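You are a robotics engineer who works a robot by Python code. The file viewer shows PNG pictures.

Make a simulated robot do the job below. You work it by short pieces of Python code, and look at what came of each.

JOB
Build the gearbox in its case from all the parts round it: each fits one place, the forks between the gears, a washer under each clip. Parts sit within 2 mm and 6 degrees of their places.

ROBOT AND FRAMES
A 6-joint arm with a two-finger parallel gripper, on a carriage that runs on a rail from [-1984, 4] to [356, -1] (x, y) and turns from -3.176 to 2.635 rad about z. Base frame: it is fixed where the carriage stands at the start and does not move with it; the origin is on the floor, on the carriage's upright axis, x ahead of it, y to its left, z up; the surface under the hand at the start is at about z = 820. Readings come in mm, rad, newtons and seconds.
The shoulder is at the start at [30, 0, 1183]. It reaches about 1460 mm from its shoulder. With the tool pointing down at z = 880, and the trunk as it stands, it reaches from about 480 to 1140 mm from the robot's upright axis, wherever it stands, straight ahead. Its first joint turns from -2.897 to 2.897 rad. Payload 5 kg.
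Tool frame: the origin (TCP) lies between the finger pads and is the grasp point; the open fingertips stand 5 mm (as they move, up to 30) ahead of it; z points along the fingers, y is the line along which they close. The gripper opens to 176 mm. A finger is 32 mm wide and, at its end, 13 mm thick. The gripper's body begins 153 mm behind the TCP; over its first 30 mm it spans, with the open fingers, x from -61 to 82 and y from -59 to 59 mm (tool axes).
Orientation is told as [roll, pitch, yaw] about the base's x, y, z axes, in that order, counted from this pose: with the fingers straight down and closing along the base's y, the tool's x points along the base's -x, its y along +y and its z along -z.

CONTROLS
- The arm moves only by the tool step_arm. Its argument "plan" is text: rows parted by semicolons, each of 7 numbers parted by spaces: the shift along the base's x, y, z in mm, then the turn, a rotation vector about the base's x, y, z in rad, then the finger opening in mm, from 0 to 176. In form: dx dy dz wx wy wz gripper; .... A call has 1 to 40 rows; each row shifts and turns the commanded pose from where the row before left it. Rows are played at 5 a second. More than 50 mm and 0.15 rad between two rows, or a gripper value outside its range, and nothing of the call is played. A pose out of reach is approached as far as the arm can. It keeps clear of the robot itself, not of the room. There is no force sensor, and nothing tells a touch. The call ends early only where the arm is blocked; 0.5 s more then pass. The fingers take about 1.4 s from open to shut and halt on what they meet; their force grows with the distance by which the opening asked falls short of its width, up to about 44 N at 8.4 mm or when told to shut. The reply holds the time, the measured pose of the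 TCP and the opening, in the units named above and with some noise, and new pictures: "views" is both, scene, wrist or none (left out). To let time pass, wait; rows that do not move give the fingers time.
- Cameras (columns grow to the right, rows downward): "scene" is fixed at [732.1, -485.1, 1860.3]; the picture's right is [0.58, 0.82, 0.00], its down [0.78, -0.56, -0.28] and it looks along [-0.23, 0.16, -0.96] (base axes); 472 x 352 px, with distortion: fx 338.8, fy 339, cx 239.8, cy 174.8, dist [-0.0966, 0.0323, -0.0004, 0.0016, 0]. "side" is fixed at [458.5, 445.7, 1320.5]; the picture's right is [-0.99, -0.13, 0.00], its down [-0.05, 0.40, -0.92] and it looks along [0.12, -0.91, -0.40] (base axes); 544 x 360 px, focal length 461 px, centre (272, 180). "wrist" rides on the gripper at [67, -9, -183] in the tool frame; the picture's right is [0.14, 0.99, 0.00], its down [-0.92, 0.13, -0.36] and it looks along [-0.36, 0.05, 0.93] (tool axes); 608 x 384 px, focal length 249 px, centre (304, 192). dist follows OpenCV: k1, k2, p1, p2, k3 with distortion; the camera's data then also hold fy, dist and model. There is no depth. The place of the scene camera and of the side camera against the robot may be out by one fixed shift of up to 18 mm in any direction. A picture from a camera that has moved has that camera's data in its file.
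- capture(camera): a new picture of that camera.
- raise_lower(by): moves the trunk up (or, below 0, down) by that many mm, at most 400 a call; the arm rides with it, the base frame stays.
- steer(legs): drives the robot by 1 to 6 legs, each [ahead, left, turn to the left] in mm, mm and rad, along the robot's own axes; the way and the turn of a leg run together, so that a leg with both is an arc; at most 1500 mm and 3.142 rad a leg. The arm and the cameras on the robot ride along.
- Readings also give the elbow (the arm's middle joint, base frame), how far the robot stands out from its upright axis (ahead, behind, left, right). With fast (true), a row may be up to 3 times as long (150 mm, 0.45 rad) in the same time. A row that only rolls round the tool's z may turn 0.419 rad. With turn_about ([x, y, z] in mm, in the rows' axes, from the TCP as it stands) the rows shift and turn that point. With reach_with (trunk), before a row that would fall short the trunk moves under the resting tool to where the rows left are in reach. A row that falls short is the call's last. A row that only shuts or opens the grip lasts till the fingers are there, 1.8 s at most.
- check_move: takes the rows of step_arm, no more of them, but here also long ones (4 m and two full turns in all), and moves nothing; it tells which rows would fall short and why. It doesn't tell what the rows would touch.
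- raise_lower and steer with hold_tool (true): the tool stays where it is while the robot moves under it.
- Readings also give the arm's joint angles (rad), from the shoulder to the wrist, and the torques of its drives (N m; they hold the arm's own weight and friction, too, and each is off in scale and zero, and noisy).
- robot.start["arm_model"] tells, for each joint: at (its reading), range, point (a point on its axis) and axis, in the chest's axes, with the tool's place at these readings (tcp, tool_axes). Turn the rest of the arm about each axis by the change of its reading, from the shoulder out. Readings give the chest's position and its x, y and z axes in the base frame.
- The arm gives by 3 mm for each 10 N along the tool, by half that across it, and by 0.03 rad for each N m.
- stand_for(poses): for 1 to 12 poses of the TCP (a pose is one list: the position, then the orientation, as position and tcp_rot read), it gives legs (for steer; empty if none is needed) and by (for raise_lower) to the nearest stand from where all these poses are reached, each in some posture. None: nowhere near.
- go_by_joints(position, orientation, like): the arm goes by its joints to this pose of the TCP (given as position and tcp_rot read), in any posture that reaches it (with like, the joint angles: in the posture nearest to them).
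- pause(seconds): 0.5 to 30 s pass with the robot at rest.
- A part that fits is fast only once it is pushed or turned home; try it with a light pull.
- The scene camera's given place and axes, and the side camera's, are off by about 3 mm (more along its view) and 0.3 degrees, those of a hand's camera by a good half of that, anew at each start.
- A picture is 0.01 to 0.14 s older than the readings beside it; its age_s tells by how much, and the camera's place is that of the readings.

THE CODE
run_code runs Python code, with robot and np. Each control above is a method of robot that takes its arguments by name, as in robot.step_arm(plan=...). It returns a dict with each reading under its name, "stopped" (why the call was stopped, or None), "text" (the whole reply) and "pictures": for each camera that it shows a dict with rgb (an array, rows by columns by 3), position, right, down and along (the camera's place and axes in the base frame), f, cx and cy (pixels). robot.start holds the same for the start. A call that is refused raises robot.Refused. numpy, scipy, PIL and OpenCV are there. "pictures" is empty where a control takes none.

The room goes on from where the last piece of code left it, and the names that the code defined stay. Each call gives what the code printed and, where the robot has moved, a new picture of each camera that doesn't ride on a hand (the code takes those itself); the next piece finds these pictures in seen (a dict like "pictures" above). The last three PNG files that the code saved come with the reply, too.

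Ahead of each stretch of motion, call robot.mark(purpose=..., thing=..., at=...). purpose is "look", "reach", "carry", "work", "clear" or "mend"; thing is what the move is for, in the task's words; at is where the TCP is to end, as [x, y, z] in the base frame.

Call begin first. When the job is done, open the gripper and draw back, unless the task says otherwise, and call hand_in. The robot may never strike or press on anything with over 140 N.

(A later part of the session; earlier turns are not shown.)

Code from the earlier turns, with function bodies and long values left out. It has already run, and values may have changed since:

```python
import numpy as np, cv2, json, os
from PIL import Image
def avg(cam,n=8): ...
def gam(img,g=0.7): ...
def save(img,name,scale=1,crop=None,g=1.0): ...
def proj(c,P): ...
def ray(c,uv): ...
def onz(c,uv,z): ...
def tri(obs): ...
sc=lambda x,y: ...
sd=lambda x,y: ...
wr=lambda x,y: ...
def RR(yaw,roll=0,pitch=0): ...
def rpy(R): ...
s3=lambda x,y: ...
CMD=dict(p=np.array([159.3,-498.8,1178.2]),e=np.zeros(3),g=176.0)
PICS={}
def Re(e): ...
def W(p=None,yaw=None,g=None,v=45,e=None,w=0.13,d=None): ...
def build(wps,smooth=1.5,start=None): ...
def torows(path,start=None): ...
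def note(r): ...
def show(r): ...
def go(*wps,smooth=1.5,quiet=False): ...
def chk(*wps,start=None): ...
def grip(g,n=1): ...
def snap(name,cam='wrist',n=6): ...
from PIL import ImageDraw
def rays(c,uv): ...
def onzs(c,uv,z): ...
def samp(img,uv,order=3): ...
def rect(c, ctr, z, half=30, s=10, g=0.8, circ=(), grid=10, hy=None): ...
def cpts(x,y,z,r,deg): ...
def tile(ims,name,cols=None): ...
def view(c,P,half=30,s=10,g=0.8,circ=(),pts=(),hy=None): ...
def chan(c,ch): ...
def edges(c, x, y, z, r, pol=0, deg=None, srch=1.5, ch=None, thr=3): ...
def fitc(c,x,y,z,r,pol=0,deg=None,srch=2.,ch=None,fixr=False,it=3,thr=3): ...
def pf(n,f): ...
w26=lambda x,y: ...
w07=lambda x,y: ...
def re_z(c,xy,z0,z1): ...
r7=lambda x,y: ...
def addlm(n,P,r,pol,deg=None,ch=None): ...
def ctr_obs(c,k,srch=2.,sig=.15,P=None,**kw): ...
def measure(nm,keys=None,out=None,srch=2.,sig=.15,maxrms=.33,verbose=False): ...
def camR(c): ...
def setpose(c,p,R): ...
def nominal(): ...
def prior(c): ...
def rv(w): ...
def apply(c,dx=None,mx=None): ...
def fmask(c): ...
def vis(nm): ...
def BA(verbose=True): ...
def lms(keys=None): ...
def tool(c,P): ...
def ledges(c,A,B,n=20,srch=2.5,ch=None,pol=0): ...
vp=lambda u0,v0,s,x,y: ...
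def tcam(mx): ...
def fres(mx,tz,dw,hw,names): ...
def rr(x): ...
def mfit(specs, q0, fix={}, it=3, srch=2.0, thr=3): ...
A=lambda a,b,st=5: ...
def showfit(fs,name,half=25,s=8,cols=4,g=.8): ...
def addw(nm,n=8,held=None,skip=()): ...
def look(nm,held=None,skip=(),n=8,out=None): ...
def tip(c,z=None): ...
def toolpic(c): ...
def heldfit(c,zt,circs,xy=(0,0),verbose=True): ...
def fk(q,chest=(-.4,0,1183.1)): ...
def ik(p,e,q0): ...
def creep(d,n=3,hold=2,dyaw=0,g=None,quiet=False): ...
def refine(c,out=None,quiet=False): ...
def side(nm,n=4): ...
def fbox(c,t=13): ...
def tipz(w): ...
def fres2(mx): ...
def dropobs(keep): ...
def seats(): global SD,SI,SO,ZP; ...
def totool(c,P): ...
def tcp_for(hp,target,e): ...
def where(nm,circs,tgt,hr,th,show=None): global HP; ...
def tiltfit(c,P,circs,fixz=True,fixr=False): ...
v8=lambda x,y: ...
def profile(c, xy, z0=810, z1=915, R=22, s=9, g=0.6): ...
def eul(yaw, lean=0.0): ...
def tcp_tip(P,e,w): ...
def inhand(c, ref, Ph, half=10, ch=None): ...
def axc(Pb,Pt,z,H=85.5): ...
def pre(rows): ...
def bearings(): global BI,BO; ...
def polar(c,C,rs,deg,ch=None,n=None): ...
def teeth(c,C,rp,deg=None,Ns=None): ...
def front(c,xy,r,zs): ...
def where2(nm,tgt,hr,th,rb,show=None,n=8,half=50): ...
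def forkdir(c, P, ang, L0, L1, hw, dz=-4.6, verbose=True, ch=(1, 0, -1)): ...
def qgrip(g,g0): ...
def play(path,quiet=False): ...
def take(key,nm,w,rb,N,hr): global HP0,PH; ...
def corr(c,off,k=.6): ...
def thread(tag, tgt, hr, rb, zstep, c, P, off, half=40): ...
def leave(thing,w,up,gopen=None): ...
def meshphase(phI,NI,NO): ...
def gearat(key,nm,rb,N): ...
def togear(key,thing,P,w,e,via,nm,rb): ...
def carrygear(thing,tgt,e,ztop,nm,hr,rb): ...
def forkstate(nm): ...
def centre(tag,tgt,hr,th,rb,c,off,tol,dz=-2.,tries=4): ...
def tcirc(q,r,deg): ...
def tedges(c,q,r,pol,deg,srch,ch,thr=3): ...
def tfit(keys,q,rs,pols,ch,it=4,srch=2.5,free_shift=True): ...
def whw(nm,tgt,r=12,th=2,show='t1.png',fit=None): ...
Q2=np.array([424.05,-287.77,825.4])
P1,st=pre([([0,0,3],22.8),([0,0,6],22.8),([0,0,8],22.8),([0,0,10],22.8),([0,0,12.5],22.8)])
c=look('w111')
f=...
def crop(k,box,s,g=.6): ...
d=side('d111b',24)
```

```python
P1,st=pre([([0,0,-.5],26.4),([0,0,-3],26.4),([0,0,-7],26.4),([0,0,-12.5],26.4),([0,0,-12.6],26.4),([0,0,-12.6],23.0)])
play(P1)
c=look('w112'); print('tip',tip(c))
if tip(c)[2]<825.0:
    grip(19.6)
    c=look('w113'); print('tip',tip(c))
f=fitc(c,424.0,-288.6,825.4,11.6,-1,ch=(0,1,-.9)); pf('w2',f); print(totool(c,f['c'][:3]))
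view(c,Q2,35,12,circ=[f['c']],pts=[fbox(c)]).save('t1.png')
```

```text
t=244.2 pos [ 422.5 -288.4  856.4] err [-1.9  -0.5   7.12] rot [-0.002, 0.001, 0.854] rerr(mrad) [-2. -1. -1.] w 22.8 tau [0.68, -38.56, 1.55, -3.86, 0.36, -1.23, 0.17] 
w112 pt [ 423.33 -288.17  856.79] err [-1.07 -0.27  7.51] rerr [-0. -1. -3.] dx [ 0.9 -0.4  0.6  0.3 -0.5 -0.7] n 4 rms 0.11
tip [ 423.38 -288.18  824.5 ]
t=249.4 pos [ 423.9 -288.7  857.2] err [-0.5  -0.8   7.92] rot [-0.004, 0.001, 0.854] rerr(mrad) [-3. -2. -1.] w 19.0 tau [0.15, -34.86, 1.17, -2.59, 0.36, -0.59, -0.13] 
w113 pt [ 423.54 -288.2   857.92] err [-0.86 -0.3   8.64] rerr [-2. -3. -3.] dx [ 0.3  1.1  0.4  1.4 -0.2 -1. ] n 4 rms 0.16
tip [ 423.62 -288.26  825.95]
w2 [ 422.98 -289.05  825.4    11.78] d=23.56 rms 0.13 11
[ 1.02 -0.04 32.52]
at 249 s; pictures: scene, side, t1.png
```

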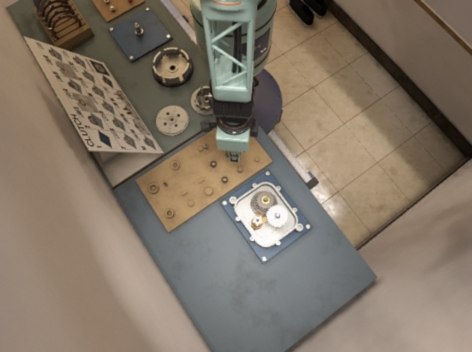

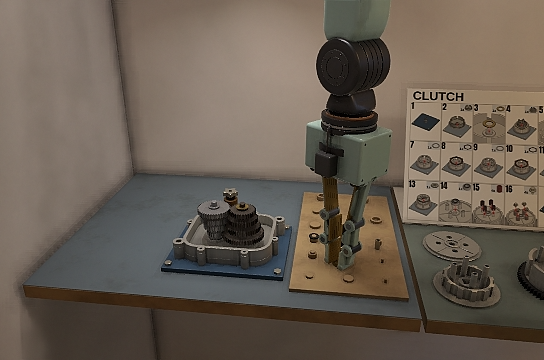

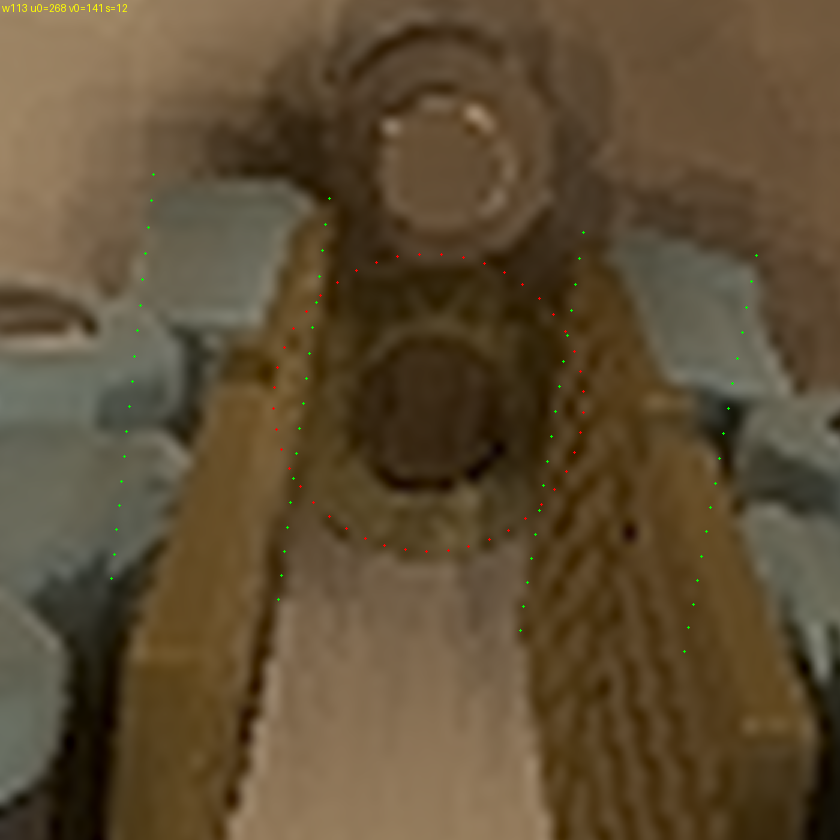

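```python
ux=np.array([np.cos(np.radians(49)),np.sin(np.radians(49)),0]); uz=np.array([0,0,1.])
P1,st=pre([(uz*5.5,19.6),(uz*6+ux*2,19.6),(uz*6+ux*4.5,19.6),(uz*6+ux*7,19.6),(uz*8+ux*7,19.6),(uz*10.3+ux*7,19.6),(uz*10.3+ux*7,26.4)])
play(P1)
c=look('w114'); print('tip',tip(c))
Pw=tool(c,[0,0,33])[0]
for dx in (0,6):
    q=Pw-ux*dx
    f=fitc(c,q[0],q[1],825.4,11.6,-1,ch=(0,1,-.9),srch=2.5); pf('w2',f); print(totool(c,f['c'][:3]))
view(c,Pw,35,12,pts=[fbox(c)]).save('t1.png')
for k in ['w9','w15','w23','w25','w31','w37','w43','w44','w50','w58a','w62','w66a','w70a','w74','w82a','w86a','w89']:
    if k in PICS: print(k,PICS[k]['w'],PICS[k]['cmd'][6],PICS[k].get('held'))
```

```text
t=251.1 pos [ 429.6 -285.3  859.9] err [ 0.61 -2.68  0.32] rot [-0.002, 0.001, 0.854] rerr(mrad) [-2. -1. -1.] w 26.6 tau [0.09, -46.99, 1.66, -3.35, 0.48, -0.31, 0.0] 
w114 pt [ 429.13 -284.47  859.37] err [ 0.14 -1.86 -0.21] rerr [ 0. -1. -3.] dx [-0.1  0.4 -0.1  1.7  0.4 -1. ] n 4 rms 0.12
tip [ 429.16 -284.47  826.8 ]
w2 [ 428.04 -284.44  825.4    11.44] d=22.87 rms 0.31 58
[ 0.72  0.86 33.97]
w2 [ 425.02 -288.15  825.4     9.57] d=19.15 rms 0.39 14
[ 5.51  0.7  33.97]
w9 41.6 30.0 (22, 25, 38)
w15 45.9 46.0 None
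w23 16.8 5.0 None
w25 16.8 5.0 (14, -10, 85)
w31 16.5 5.0 (17, -10, 85)
w37 18.5 7.0 (17, -10, 95)
w43 76.6 69.0 (42, np.float64(23.26), np.float64(39.56))
w44 76.6 69.0 (42, np.float64(23.26), np.float64(39.56))
w50 33.1 21.0 (17, np.float64(23.729881874069893), np.float64(38.72988187406989))
w58a 40.3 30.0 (24, np.float64(24.216095064140784), np.float64(40.516095064140785))
w66a 50.1 40.5 (29, np.float64(23.724679000036634), np.float64(40.024679000036635))
w70a 53.3 43.0 (30, np.float64(23.34568782945625), np.float64(39.64568782945625))
w74 27.4 15.0 (14, np.float64(25.589314653781987), np.float64(40.58931465378198))
w82a 58.4 47.5 (33, np.float64(23.23247277150282), np.float64(39.532472771502825))
w86a 45.8 35.5 (27, np.float64(24.170557547433027), np.float64(40.47055754743303))
w89 26.8 15.0 (16, np.float64(27.239871642118118), np.float64(36.23987164211812))
at 251 s; pictures: scene, side, t1.png
```

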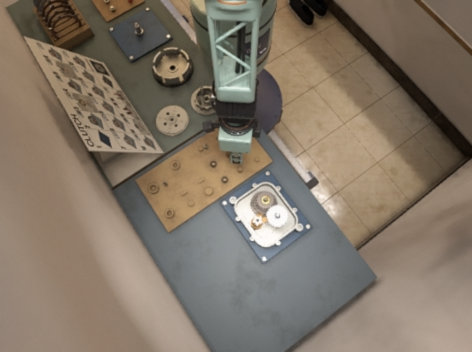

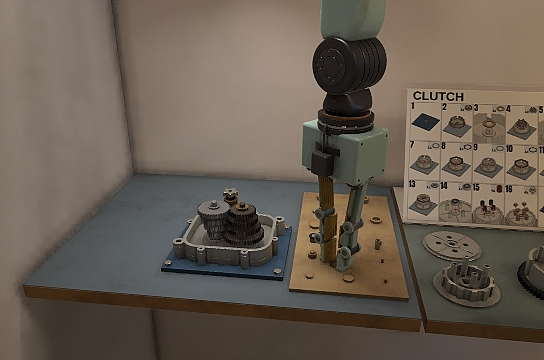

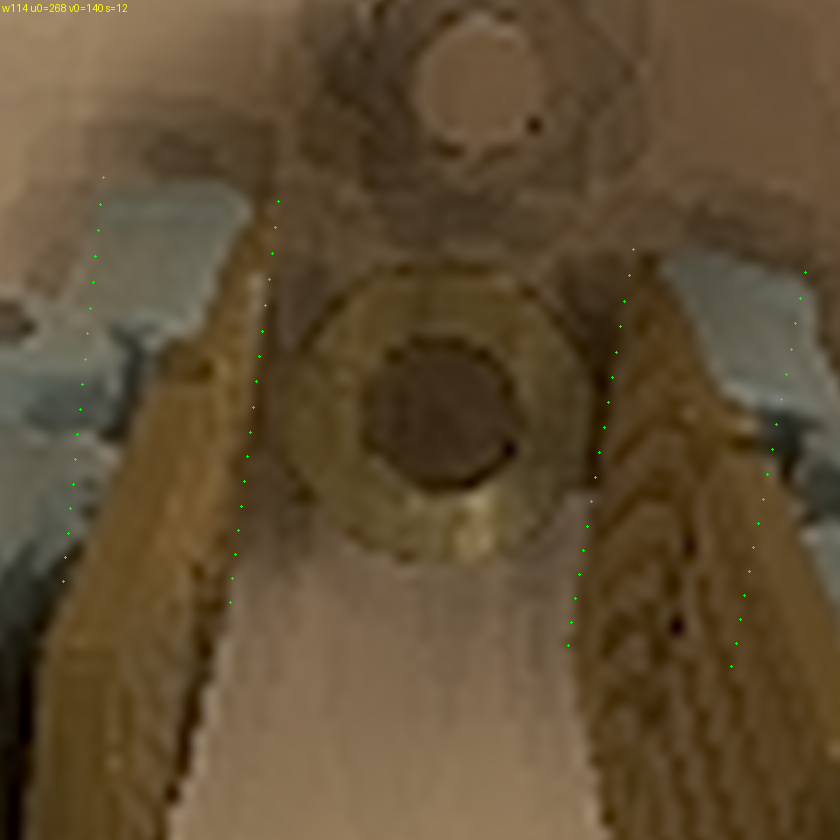

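```python
dl=np.array([-.9,.1,0])
P1,st=pre([(dl-uz*2,26.4),(dl-uz*6,26.4),(dl-uz*9.5,26.4),(dl-uz*9.6,26.4),(dl-uz*9.6,22.4)])
play(P1)
c=look('w115',n=2); print('tip',tip(c))
if tip(c)[2]<825.1:
    P1,st=pre([(uz*3,22.4),(uz*6,22.4),(uz*8.5,22.4),(uz*11,22.4)])
    play(P1)
    c=look('w116'); print('tip',tip(c))
d=side('d116',8)
Pw=tool(c,[0,0,33])[0]
tile([view(c,Pw,35,12,pts=[fbox(c)]),view(d,Pw,20,21)],'t1.png')
```

```text
t=252.4 pos [ 429.1 -285.5  855.1] err [ 1.01 -2.98  5.12] rot [-0.005, 0.001, 0.854] rerr(mrad) [-4. -3. -1.] w 22.4 tau [-2.12, -35.53, 1.4, -1.35, 0.21, 0.29, -0.08] 
w115 pt [ 428.38 -283.71  856.78] err [ 0.29 -1.19  6.8 ] rerr [-2. -3. -3.] dx [-0.1  1.5  0.4  1.2 -0.3 -1. ] n 4 rms 0.13
tip [ 428.49 -283.78  824.52]
t=253.5 pos [ 430.2 -283.1  860.9] err [ 2.11 -0.58 -0.08] rot [0.001, 0.0, 0.854] rerr(mrad) [ 1.  1. -1.] w 21.8 tau [0.47, -46.59, 1.18, -4.01, 0.49, -0.35, -0.06] 
w116 pt [ 428.89 -282.93  860.6 ] err [ 0.8  -0.41 -0.38] rerr [ 2.  0. -3.] dx [-0.6  0.2 -0.3  1.7  0.6 -1. ] n 4 rms 0.10
tip [ 428.88 -282.85  828.39]
at 254 s; pictures: scene, side, t1.png
```

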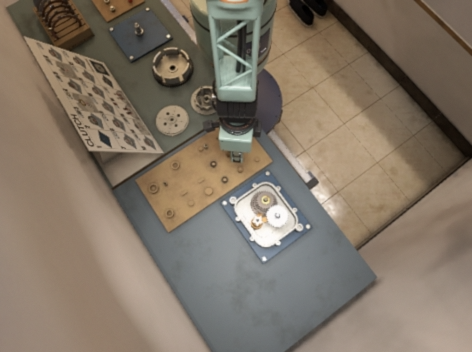

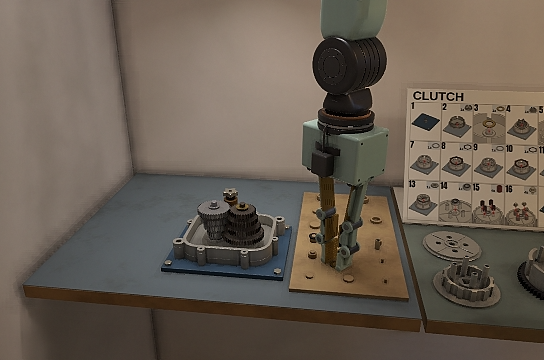

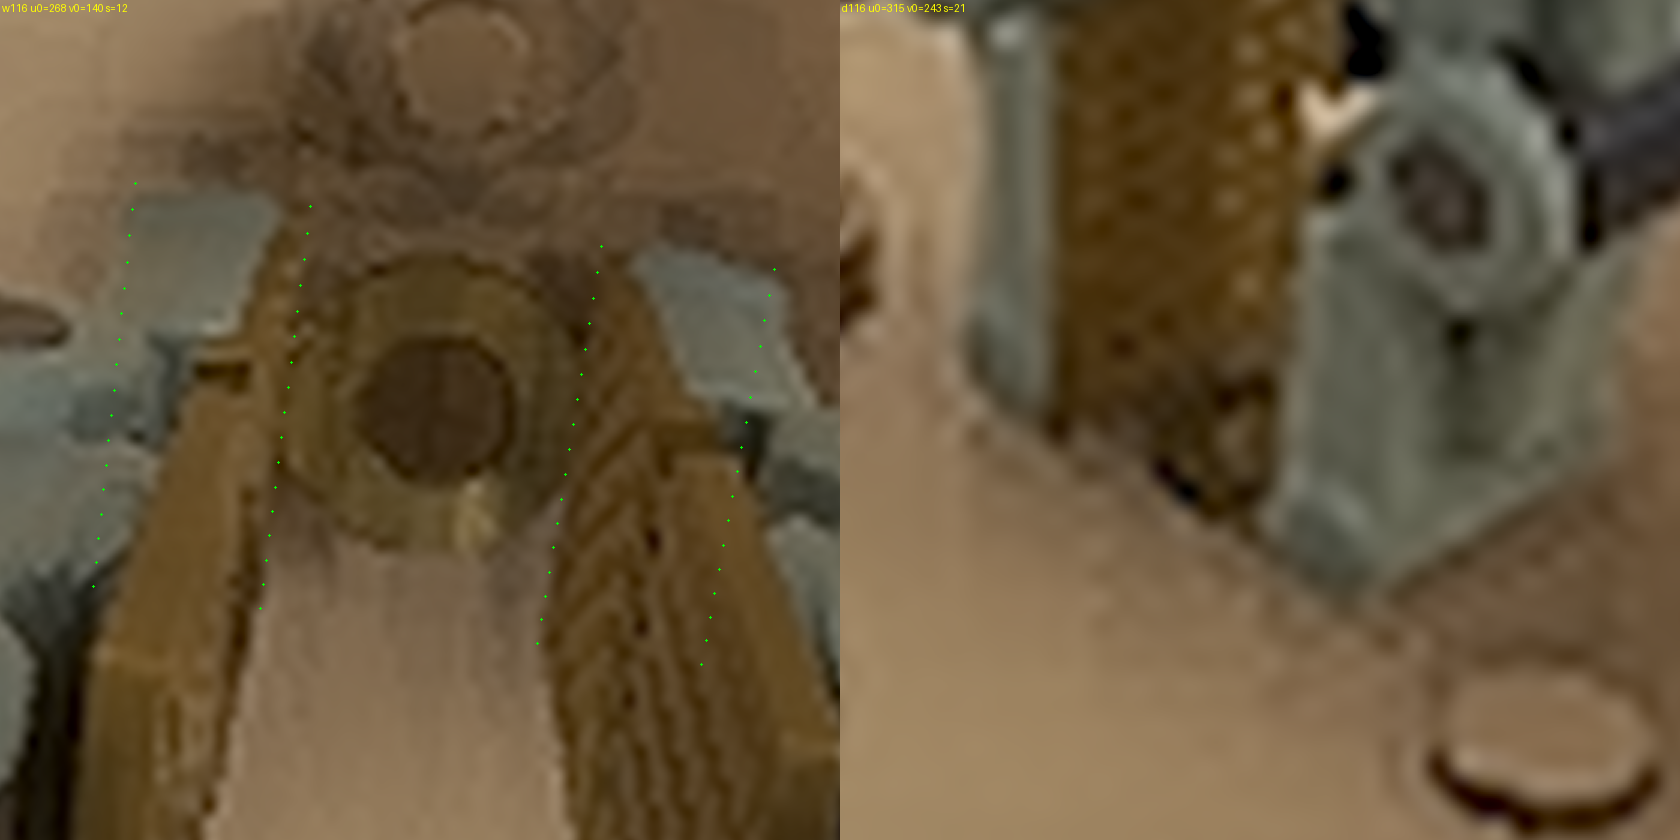

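```python
save(PICS['w116']['rgbf'],'t1.png',2)
ims=[rect(PICS[k],[510,-250],823.5,50,5,g=.7,grid=10) for k in ['w2','w6','w14','w24','w42','w46','w61','w116']]
tile(ims,'t2.png',4)
d=PICS['d111b']
view(d,[512,-235,820],40,12,g=.7).save('t3.png')
```

```text
at 254 s; pictures: t1.png, t2.png, t3.png
```

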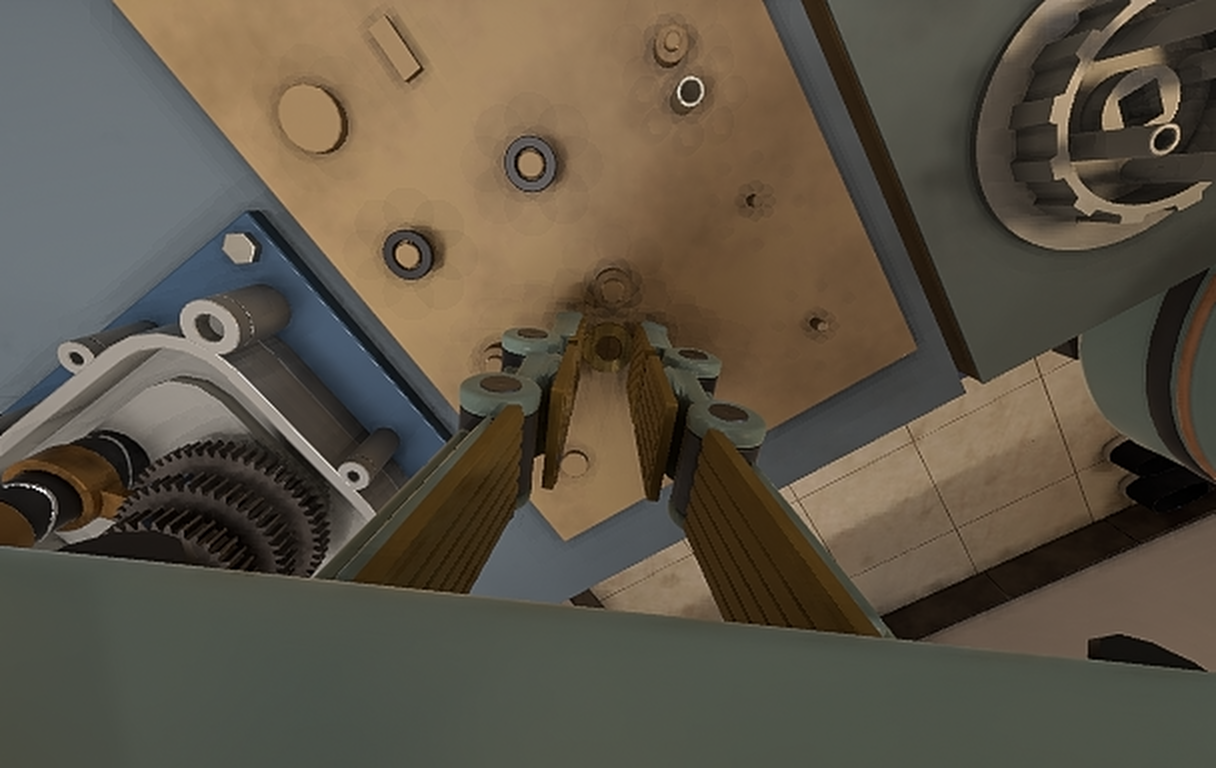

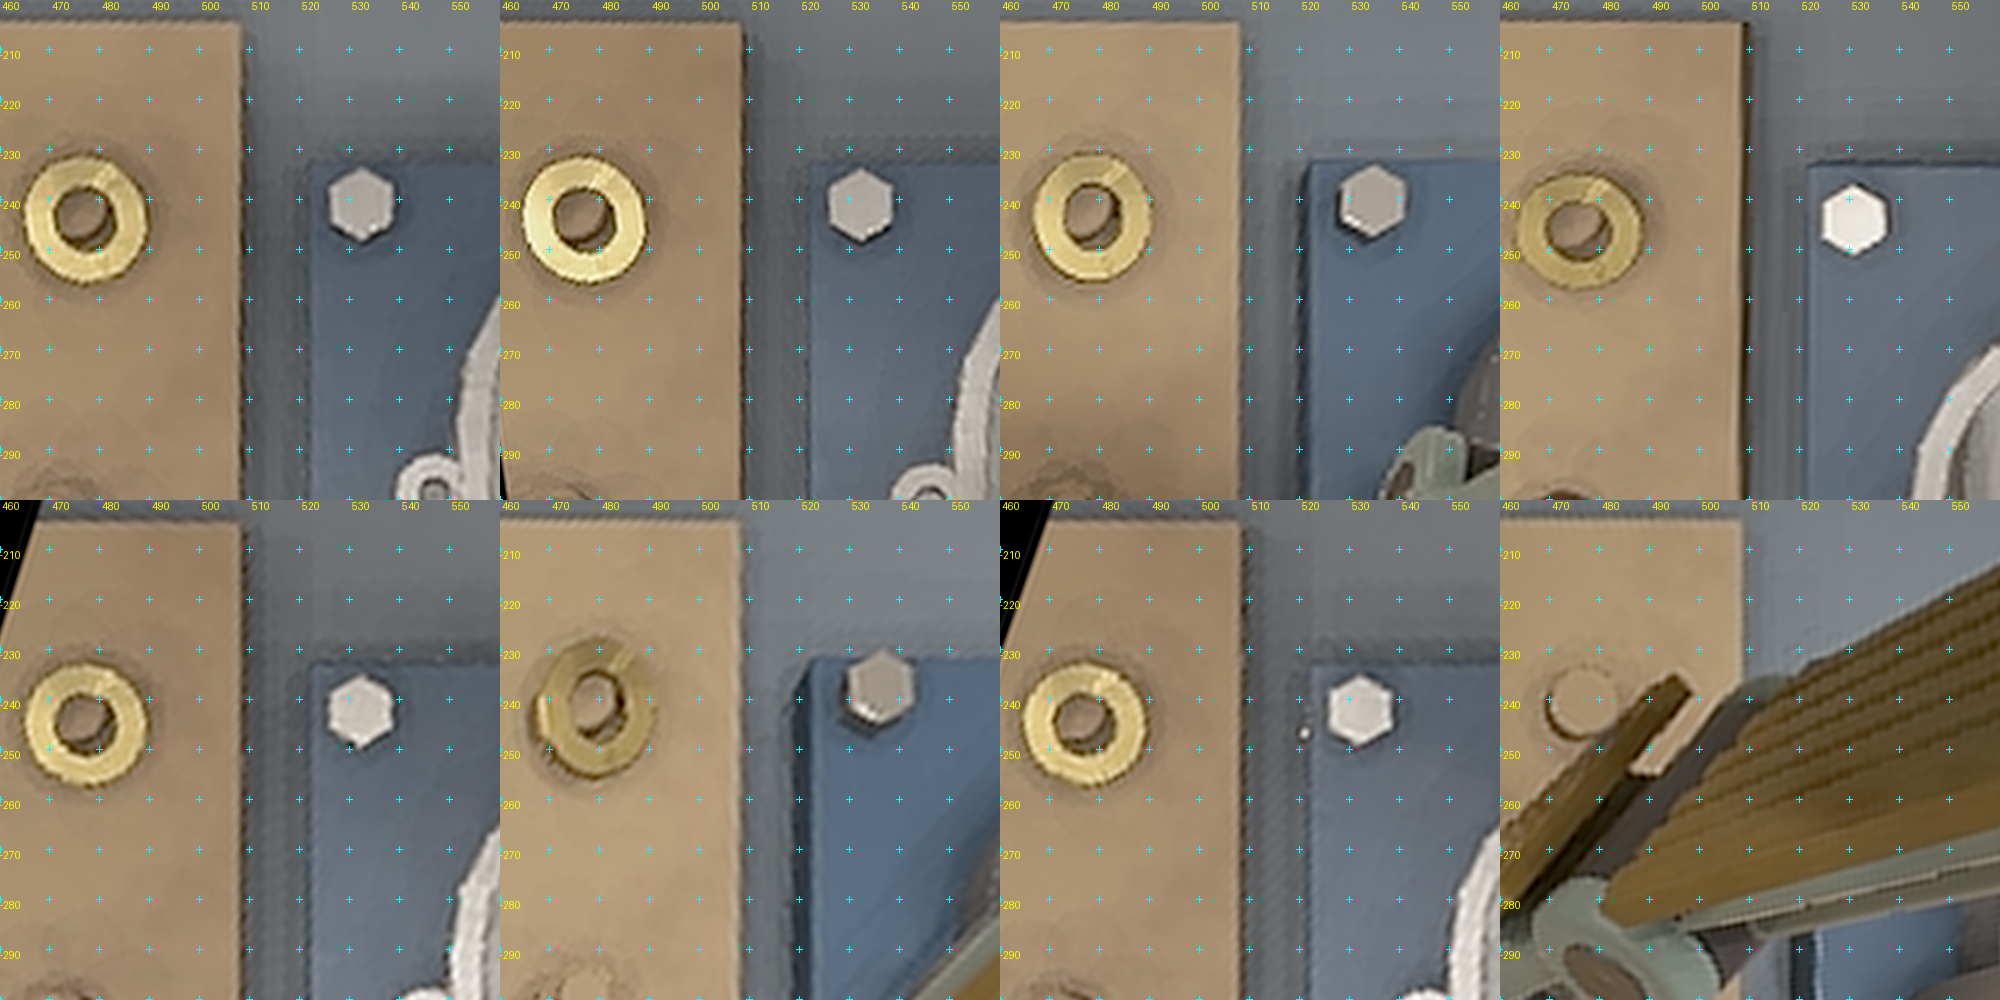

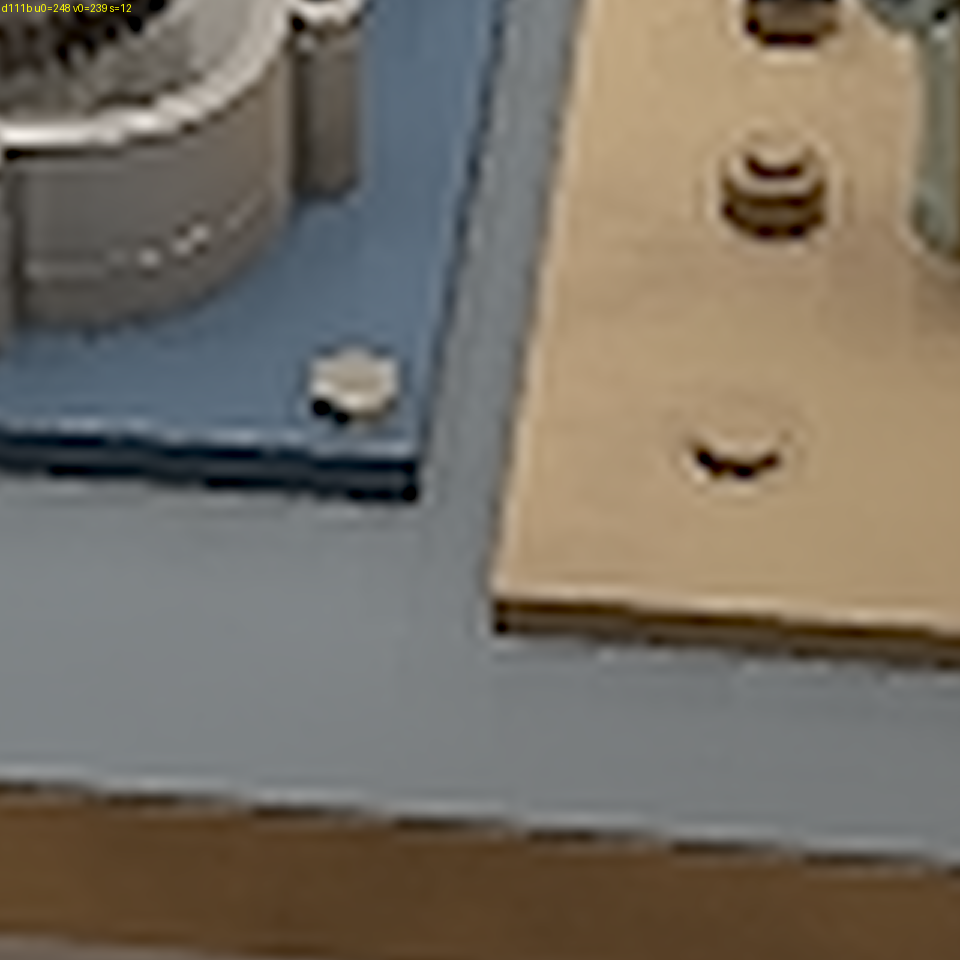

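```python
def edge_line(c,axis,val,rng,z,pol,ch=(1,0,-1),srch=3):
    ts=np.arange(rng[0],rng[1],1.); ss=np.arange(-srch,srch+.01,.05); out=[]
    for t in ts:
        P=np.c_[val+ss,np.full(len(ss),t),np.full(len(ss),z)] if axis==0 else np.c_[np.full(len(ss),t),val+ss,np.full(len(ss),z)]
        I=samp(chan(c,ch),proj(c,P)[None])[0]; G=(I[20:]-I[:-20])*pol; out.append(ss[10:-10][G.argmax()]+val)
    return np.median(out),np.std(out)
for k in ['w14','w15','w46','w95','w116','w104','w114']:
    c=PICS[k]
    print(k,np.round(c['position']),'east',np.round(edge_line(c,0,508.3,(-222,-208),823.5,-1),2),'north',np.round(edge_line(c,1,-204.4,(485,505),823.5,-1),2))
for k in ['w104','w116']:
    pf('pad '+k,fitc(PICS[k],475.5,-240.8,827,7.5,-1,deg=np.arange(150,300,5.),srch=2))
c=PICS['w116']; f=fitc(c,428.6,-283.5,825.4,6.2,1,ch=(0,1,-.9),srch=2.5); pf('hole',f)
OBST=[(475.3,-241,8),(407,-241,10.5),(411,-303,8),(473,-303,8)]
def fclear(x,y,yaw,w):
    o=[]
    for ox,oy,r in OBST:
        dx,dy=ox-x,oy-y; t=dx*np.cos(yaw)+dy*np.sin(yaw); n=-dx*np.sin(yaw)+dy*np.cos(yaw)
        o.append(np.hypot(max(abs(t)-16,0),max(abs(n)-(w/2+13),0))-r)
    return np.round(o,1)
way=[(428.6,-283.5,49),(440,-273,64),(443,-266,84),(443,-256,90),(443.5,-223,90),(450,-213,90),(497,-213,90)]
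for a,b in zip(way[:-1],way[1:]):
    print(b,np.min([fclear(*(np.array(a[:2])*(1-s)+np.array(b[:2])*s),np.radians(a[2]*(1-s)+b[2]*s),12) for s in np.linspace(0,1,21)],0))
tile([rect(PICS[k],[480,-235],827,35,10,g=.7,circ=[(475.3,-241,827,8)]) for k in ['w104','w116']],'t1.png')
```

```text
w14 [ 453. -349. 1064.] east [508.1    0.05] north [-204.4    0.1]
w15 [ 451. -348. 1049.] east [507.95   0.08] north [-204.48    0.08]
w46 [ 404. -435. 1070.] east [508.17   0.07] north [-204.1     0.09]
w95 [ 426. -208. 1069.] east [508.1    0.67] north [-204.15    0.07]
w116 [ 392. -340. 1045.] east [508.6    0.04] north [-203.85    0.06]
w104 [ 387. -346. 1061.] east [508.35   0.05] north [-204.1     0.08]
w114 [ 392. -341. 1044.] east [508.35   0.05] north [-204.1     0.06]
pad w104 [ 474.76 -242.71  827.      5.83] d=11.66 rms 0.11 30
pad w116 [ 474.79 -242.53  827.      5.78] d=11.55 rms 0.11 30
hole [ 427.78 -282.98  825.4     6.19] d=12.37 rms 0.15 70
(440, -273, 64) [20.2 13.8  2.3 15.8]
(443, -266, 84) [ 8.1  9.6 15.7 13.8]
(443, -256, 90) [ 5.   6.5 17.8 15. ]
(443.5, -223, 90) [ 4.8  6.5 25.6 24.9]
(450, -213, 90) [ 3.8  7.1 57.4 56.9]
(497, -213, 90) [ 4.  16.3 68.7 66. ]
at 254 s; pictures: t1.png
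```

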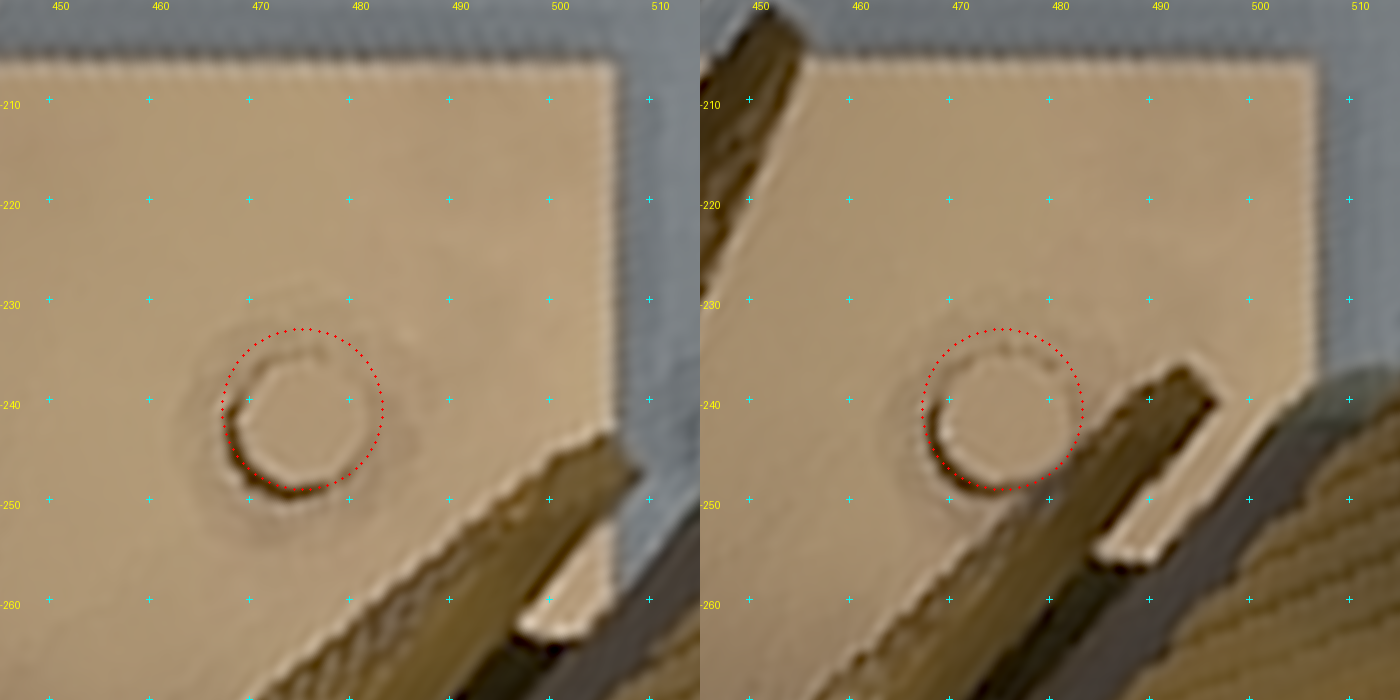

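```python
robot.mark(purpose='mend',thing='washer',at=[502.7,-209.7,857.5])
p0=np.array([428.0,-282.4,859.5])-CMD['p']
P1,st=pre([(p0,12),(p0-uz*2.5,12),(p0-uz*4.8,12)])
Z=854.7
wps=[W(p=[434,-277,Z],yaw=np.radians(54),v=5),W(p=[441,-271,Z],yaw=np.radians(70),v=6),W(p=[443,-260,Z],yaw=np.radians(90),v=6),W(p=[443.5,-232,Z],v=7)]
print(chk(*wps,W(p=[503,-210,Z])))
play(np.r_[P1,build(wps,1.,st)])
c=look('w117'); print('tip',tip(c))
Pw=tool(c,[0,0,31.5])[0]
view(c,Pw,40,11,circ=[(Pw[0],Pw[1],825.4,12),(Pw[0],Pw[1],825.4,6)]).save('t1.png')
```

```text
every row is in reach
t=257.0 pos [ 445.7 -234.1  857.3] err [ 2.2 -2.1  2.6] rot [-0.003, -0.004, 1.573] rerr(mrad) [ 4. -3.  2.] w 11.7 tau [0.94, -44.22, 1.5, -1.12, 0.45, 0.24, 0.01] 
w117 pt [ 444.   -233.99  857.15] err [ 0.5  -1.99  2.45] rerr [ 4. -2.  3.] dx [-1.3  0.8 -0.3 -0.2  0.7  1.1] n 2 rms 0.05
tip [ 444.06 -233.85  825.92]
at 257 s; pictures: scene, side, t1.png
```

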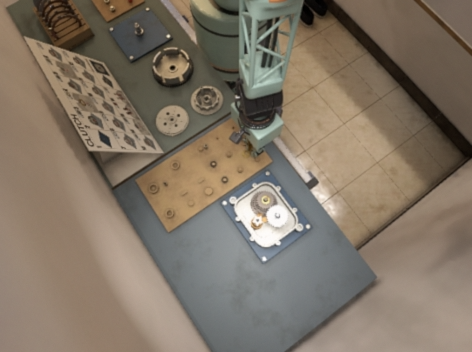

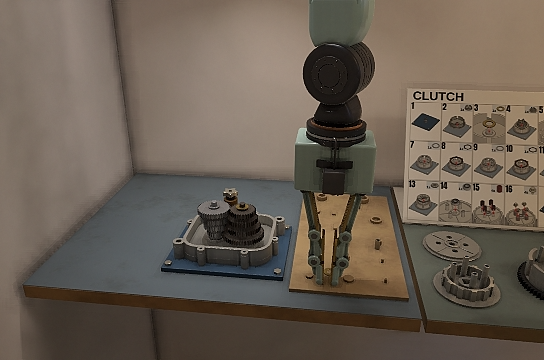

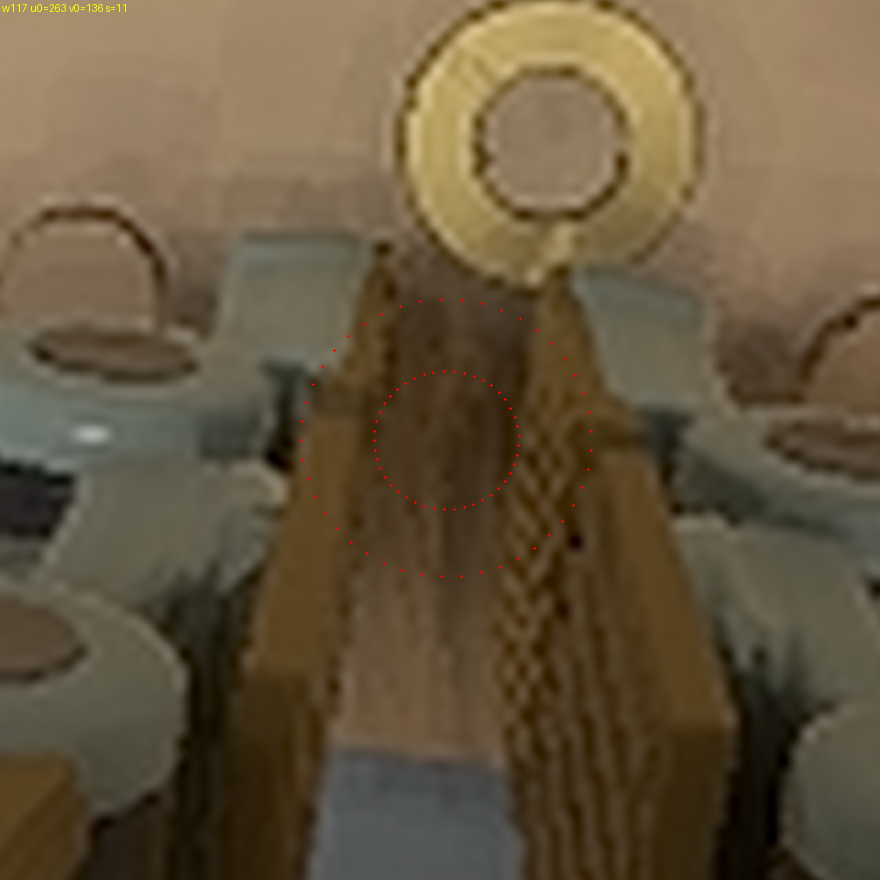

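```python
c=PICS['w117']; q=tool(c,[26,5,31.5])[0]
f=fitc(c,q[0],q[1],825.4,6.2,1,ch=(0,1,-.9),srch=3); pf('hole',f)
wx,wy=f['c'][:2]
OBST[0]=(475.3,-242,7)
xs=442.0; ys=wy-28.5
print('clear',fclear(xs,ys,np.pi/2,13),fclear(443,-242,np.pi/2,13))
assert abs(wx-xs)<5
wps=[W(d=[0,0,7],v=7),W(p=[xs,ys+4,861.5],v=25),W(p=[xs,ys,860],v=5)]
go(*wps,smooth=1.)
c=look('w118'); print('tip',tip(c),'clear',fclear(*tip(c)[:2],np.pi/2,12))
f=fitc(c,wx,wy,825.4,6.2,1,ch=(0,1,-.9),deg=np.r_[60:120:5,240:300:5],srch=2,fixr=True); pf('hole',f); print(totool(c,f['c'][:3]))
view(c,tool(c,[-5,0,31.5])[0],48,9,circ=[(wx,wy,825.4,12),(wx,wy,825.4,6)],pts=[fbox(c)]).save('t1.png')
```

```text
hole [ 439.26 -259.32  825.4     6.41] d=12.82 rms 0.09 72
clear [25.9 24.   3.5  3.5] [ 5.8  6.  38.7 38.2]
t=258.3 pos [ 443.4 -289.7  860. ] err [ 1.4  -1.88  0.  ] rot [0.004, -0.002, 1.571] rerr(mrad) [2. 4. 0.] w 11.7 tau [-0.34, -48.1, 1.77, -4.58, 1.28, -0.17, -0.46] 
w118 pt [ 442.27 -289.26  860.75] err [ 0.27 -1.44  0.75] rerr [1. 3. 1.] dx [-0.2  1.2  0.4 -0.6 -0.2  0.1] n 4 rms 0.10
tip [ 442.19 -289.22  829.53] clear [27.3 25.6  4.2  3.8]
hole [ 438.86 -258.69  825.4     6.2 ] d=12.40 rms 0.28 24
[-30.53   3.3   35.4 ]
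at 258 s; pictures: scene, side, t1.png
```

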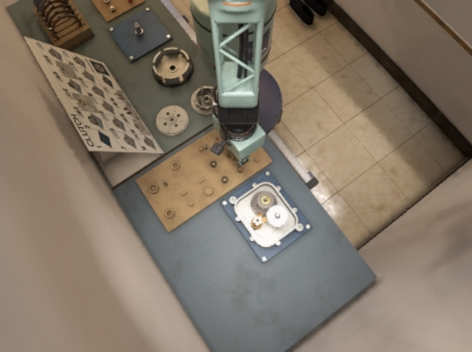

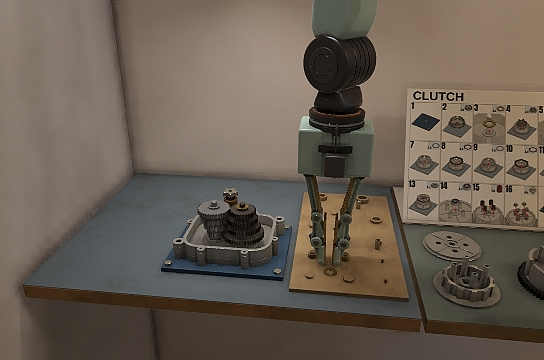

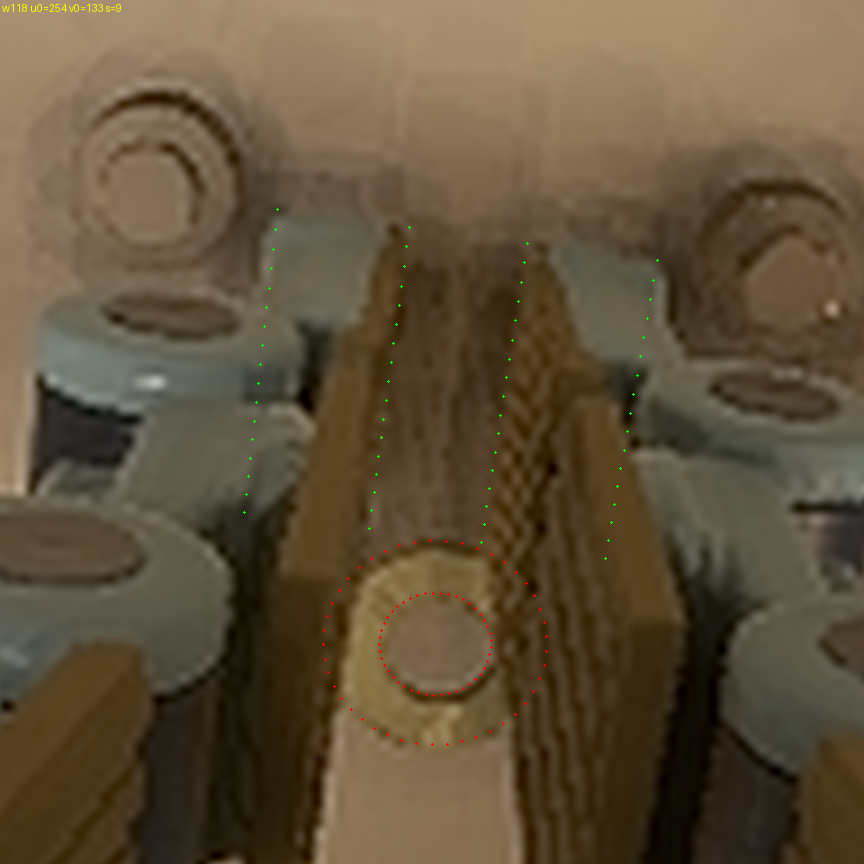

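```python
Z=853.8
wps=[W(p=[441.5,-286.5,Z+.5],v=3.5),W(p=[440.5,-282,Z],v=3),W(p=[442.5,-262,Z],v=4.5),W(p=[443,-243,Z],v=4.5)]
go(*wps,smooth=1.)
c=look('w119'); print('tip',tip(c))
q=tool(c,[-25.6,0,31.])[0]
f=fitc(c,q[0],q[1],825.4,6.2,1,ch=(0,1,-.9),deg=np.r_[50:130:5,230:310:5],srch=2.5,fixr=True); pf('hole',f); print(totool(c,f['c'][:3]))
view(c,tool(c,[-12,0,31.5])[0],48,9,circ=[(*f['c'][:3],12),f['c']],pts=[fbox(c)]).save('t1.png')
```

```text
t=261.1 pos [ 445.1 -242.   856.6] err [2.1 1.  2.8] rot [0.0, -0.001, 1.572] rerr(mrad) [1. 0. 1.] w 11.7 tau [-0.98, -43.81, 1.68, -2.2, -0.15, -0.39, -0.1] 
w119 pt [ 443.83 -243.05  855.51] err [ 0.83 -0.05  1.71] rerr [1. 1. 0.] dx [-1.  -0.  -1.   0.1  0.9  0.1] n 3 rms 0.09
tip [ 443.81 -243.01  824.29]
hole [ 443.64 -216.71  825.4     6.2 ] d=12.40 rms 0.19 32
[-26.31   0.16  30.14]
at 261 s; pictures: scene, side, t1.png
```

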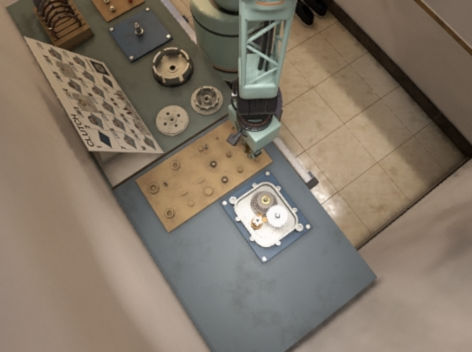

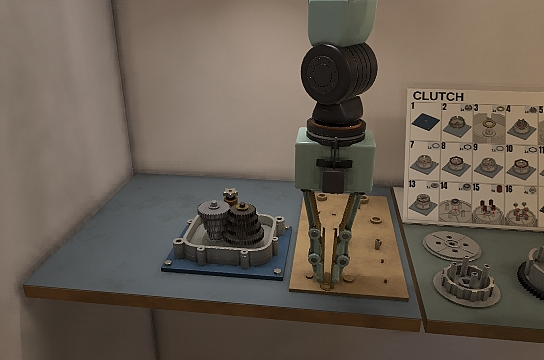

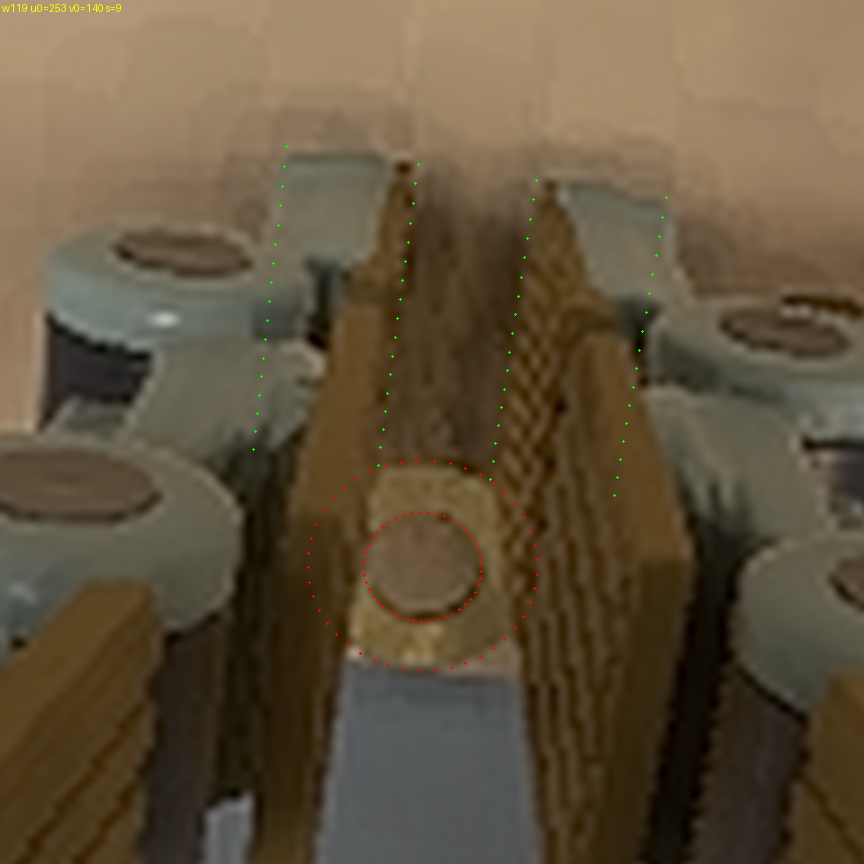

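```python
P1,st=pre([([0,2,0],12),([0,4.3,0],12),([0,6.1,0],12),([0,6.1,0],12),([0,5,3],12),([0,5,6.5],12)])
wps=[W(p=[443.5,-222,862],g=24,v=14),W(p=[443.3,-210.2,862],g=31,v=10),W(p=[443.3,-210.2,860],v=5)]
play(np.r_[P1,build(wps,1.,st)])
c=look('w120'); print('tip',tip(c))
f=fitc(c,443.6,-210.5,825.4,6.2,1,ch=(0,1,-.9),deg=np.r_[170:370:5],srch=2.5,fixr=True); pf('hole',f); print(totool(c,f['c'][:3]))
f=fitc(c,443.6,-210.5,825.4,11.6,-1,ch=(0,1,-.9),srch=2.5); pf('outer',f); print(totool(c,f['c'][:3]))
print('north',edge_line(c,1,-204.2,(429,432),823.5,-1))
view(c,tool(c,[0,0,31.5])[0],40,11,circ=[f['c']],pts=[fbox(c),np.c_[np.arange(420,470,2.),np.full(25,-204.2),np.full(25,823.5)]]).save('t1.png')
```

```text
t=263.5 pos [ 443.9 -210.3  859.5] err [ 0.6 -0.1 -0.5] rot [0.0, 0.001, 1.572] rerr(mrad) [-1. -0.  1.] w 30.8 tau [1.67, -46.77, 2.05, -2.92, 0.37, -0.43, -0.03] 
w120 pt [ 443.78 -210.88  858.72] err [ 0.48 -0.68 -1.28] rerr [-1. -0.  1.] dx [-0.2  0.8 -0.   0.3  0.   0.4] n 2 rms 0.02
tip [ 443.79 -210.91  825.89]
hole [ 443.76 -211.23  825.4     6.2 ] d=12.40 rms 0.17 39
[ 0.32  0.03 33.32]
outer [ 443.9  -211.06  825.4    11.55] d=23.10 rms 0.17 72
[ 0.14 -0.11 33.32]
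north (np.float64(-204.15), np.float64(0.20138409955991535))
at 263 s; pictures: scene, side, t1.png
```

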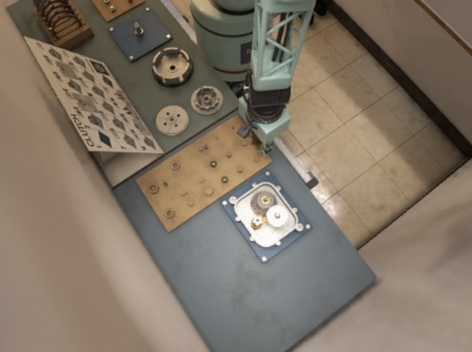

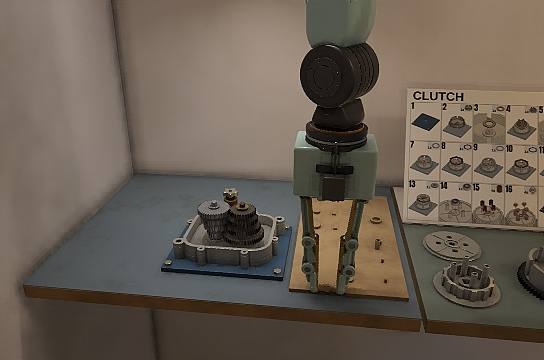

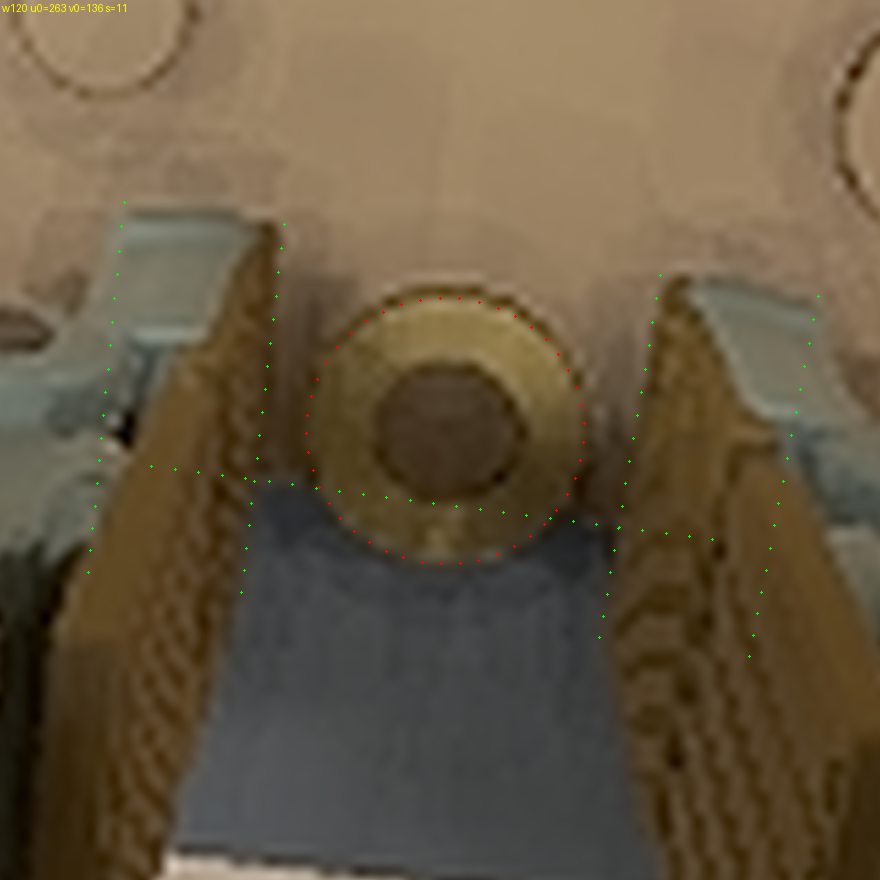

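```python
Z=855.5
wps=[W(p=[445,-210.2,Z],v=3.5),W(p=[450,-210,Z],v=3.5),W(p=[499,-208.8,Z],v=5)]
go(*wps,smooth=1.)
c=look('w121'); print('tip',tip(c))
q=tool(c,[1,4,31.5])[0]
f=fitc(c,q[0],q[1],825.4,11.6,-1,ch=(0,1,-.9),srch=3); pf('outer',f); print(totool(c,f['c'][:3]))
f2=fitc(c,*f['c'][:3],6.2,1,ch=(0,1,-.9),deg=np.r_[170:370:5],srch=2,fixr=True); pf('hole',f2)
view(c,tool(c,[0,0,31.5])[0],40,11,circ=[f['c']],pts=[fbox(c),np.c_[np.arange(470,508.3,2.),np.full(20,-204.2),np.full(20,823.5)],np.c_[np.full(20,508.2),-204.2-2*np.arange(20),np.full(20,823.5)]]).save('t1.png')
```

```text
t=266.5 pos [ 500.  -208.5  858. ] err [1.  0.3 2.5] rot [0.009, -0.001, 1.57] rerr(mrad) [ 1.  9. -1.] w 31.1 tau [-0.51, -45.11, 1.99, -6.56, 0.59, -1.4, -0.1] 
w121 pt [ 498.87 -208.76  857.86] err [-0.13  0.04  2.36] rerr [ 1. 11. -1.] dx [-0.1  0.3 -0.1 -0.5  2.  -0.5] n 4 rms 0.04
tip [ 498.52 -208.74  825.02]
outer [ 494.21 -208.34  825.4    11.44] d=22.87 rms 0.24 65
[-0.4   4.31 32.51]
hole [ 494.16 -208.66  825.4     6.2 ] d=12.40 rms 0.12 40
at 267 s; pictures: scene, side, t1.png
```

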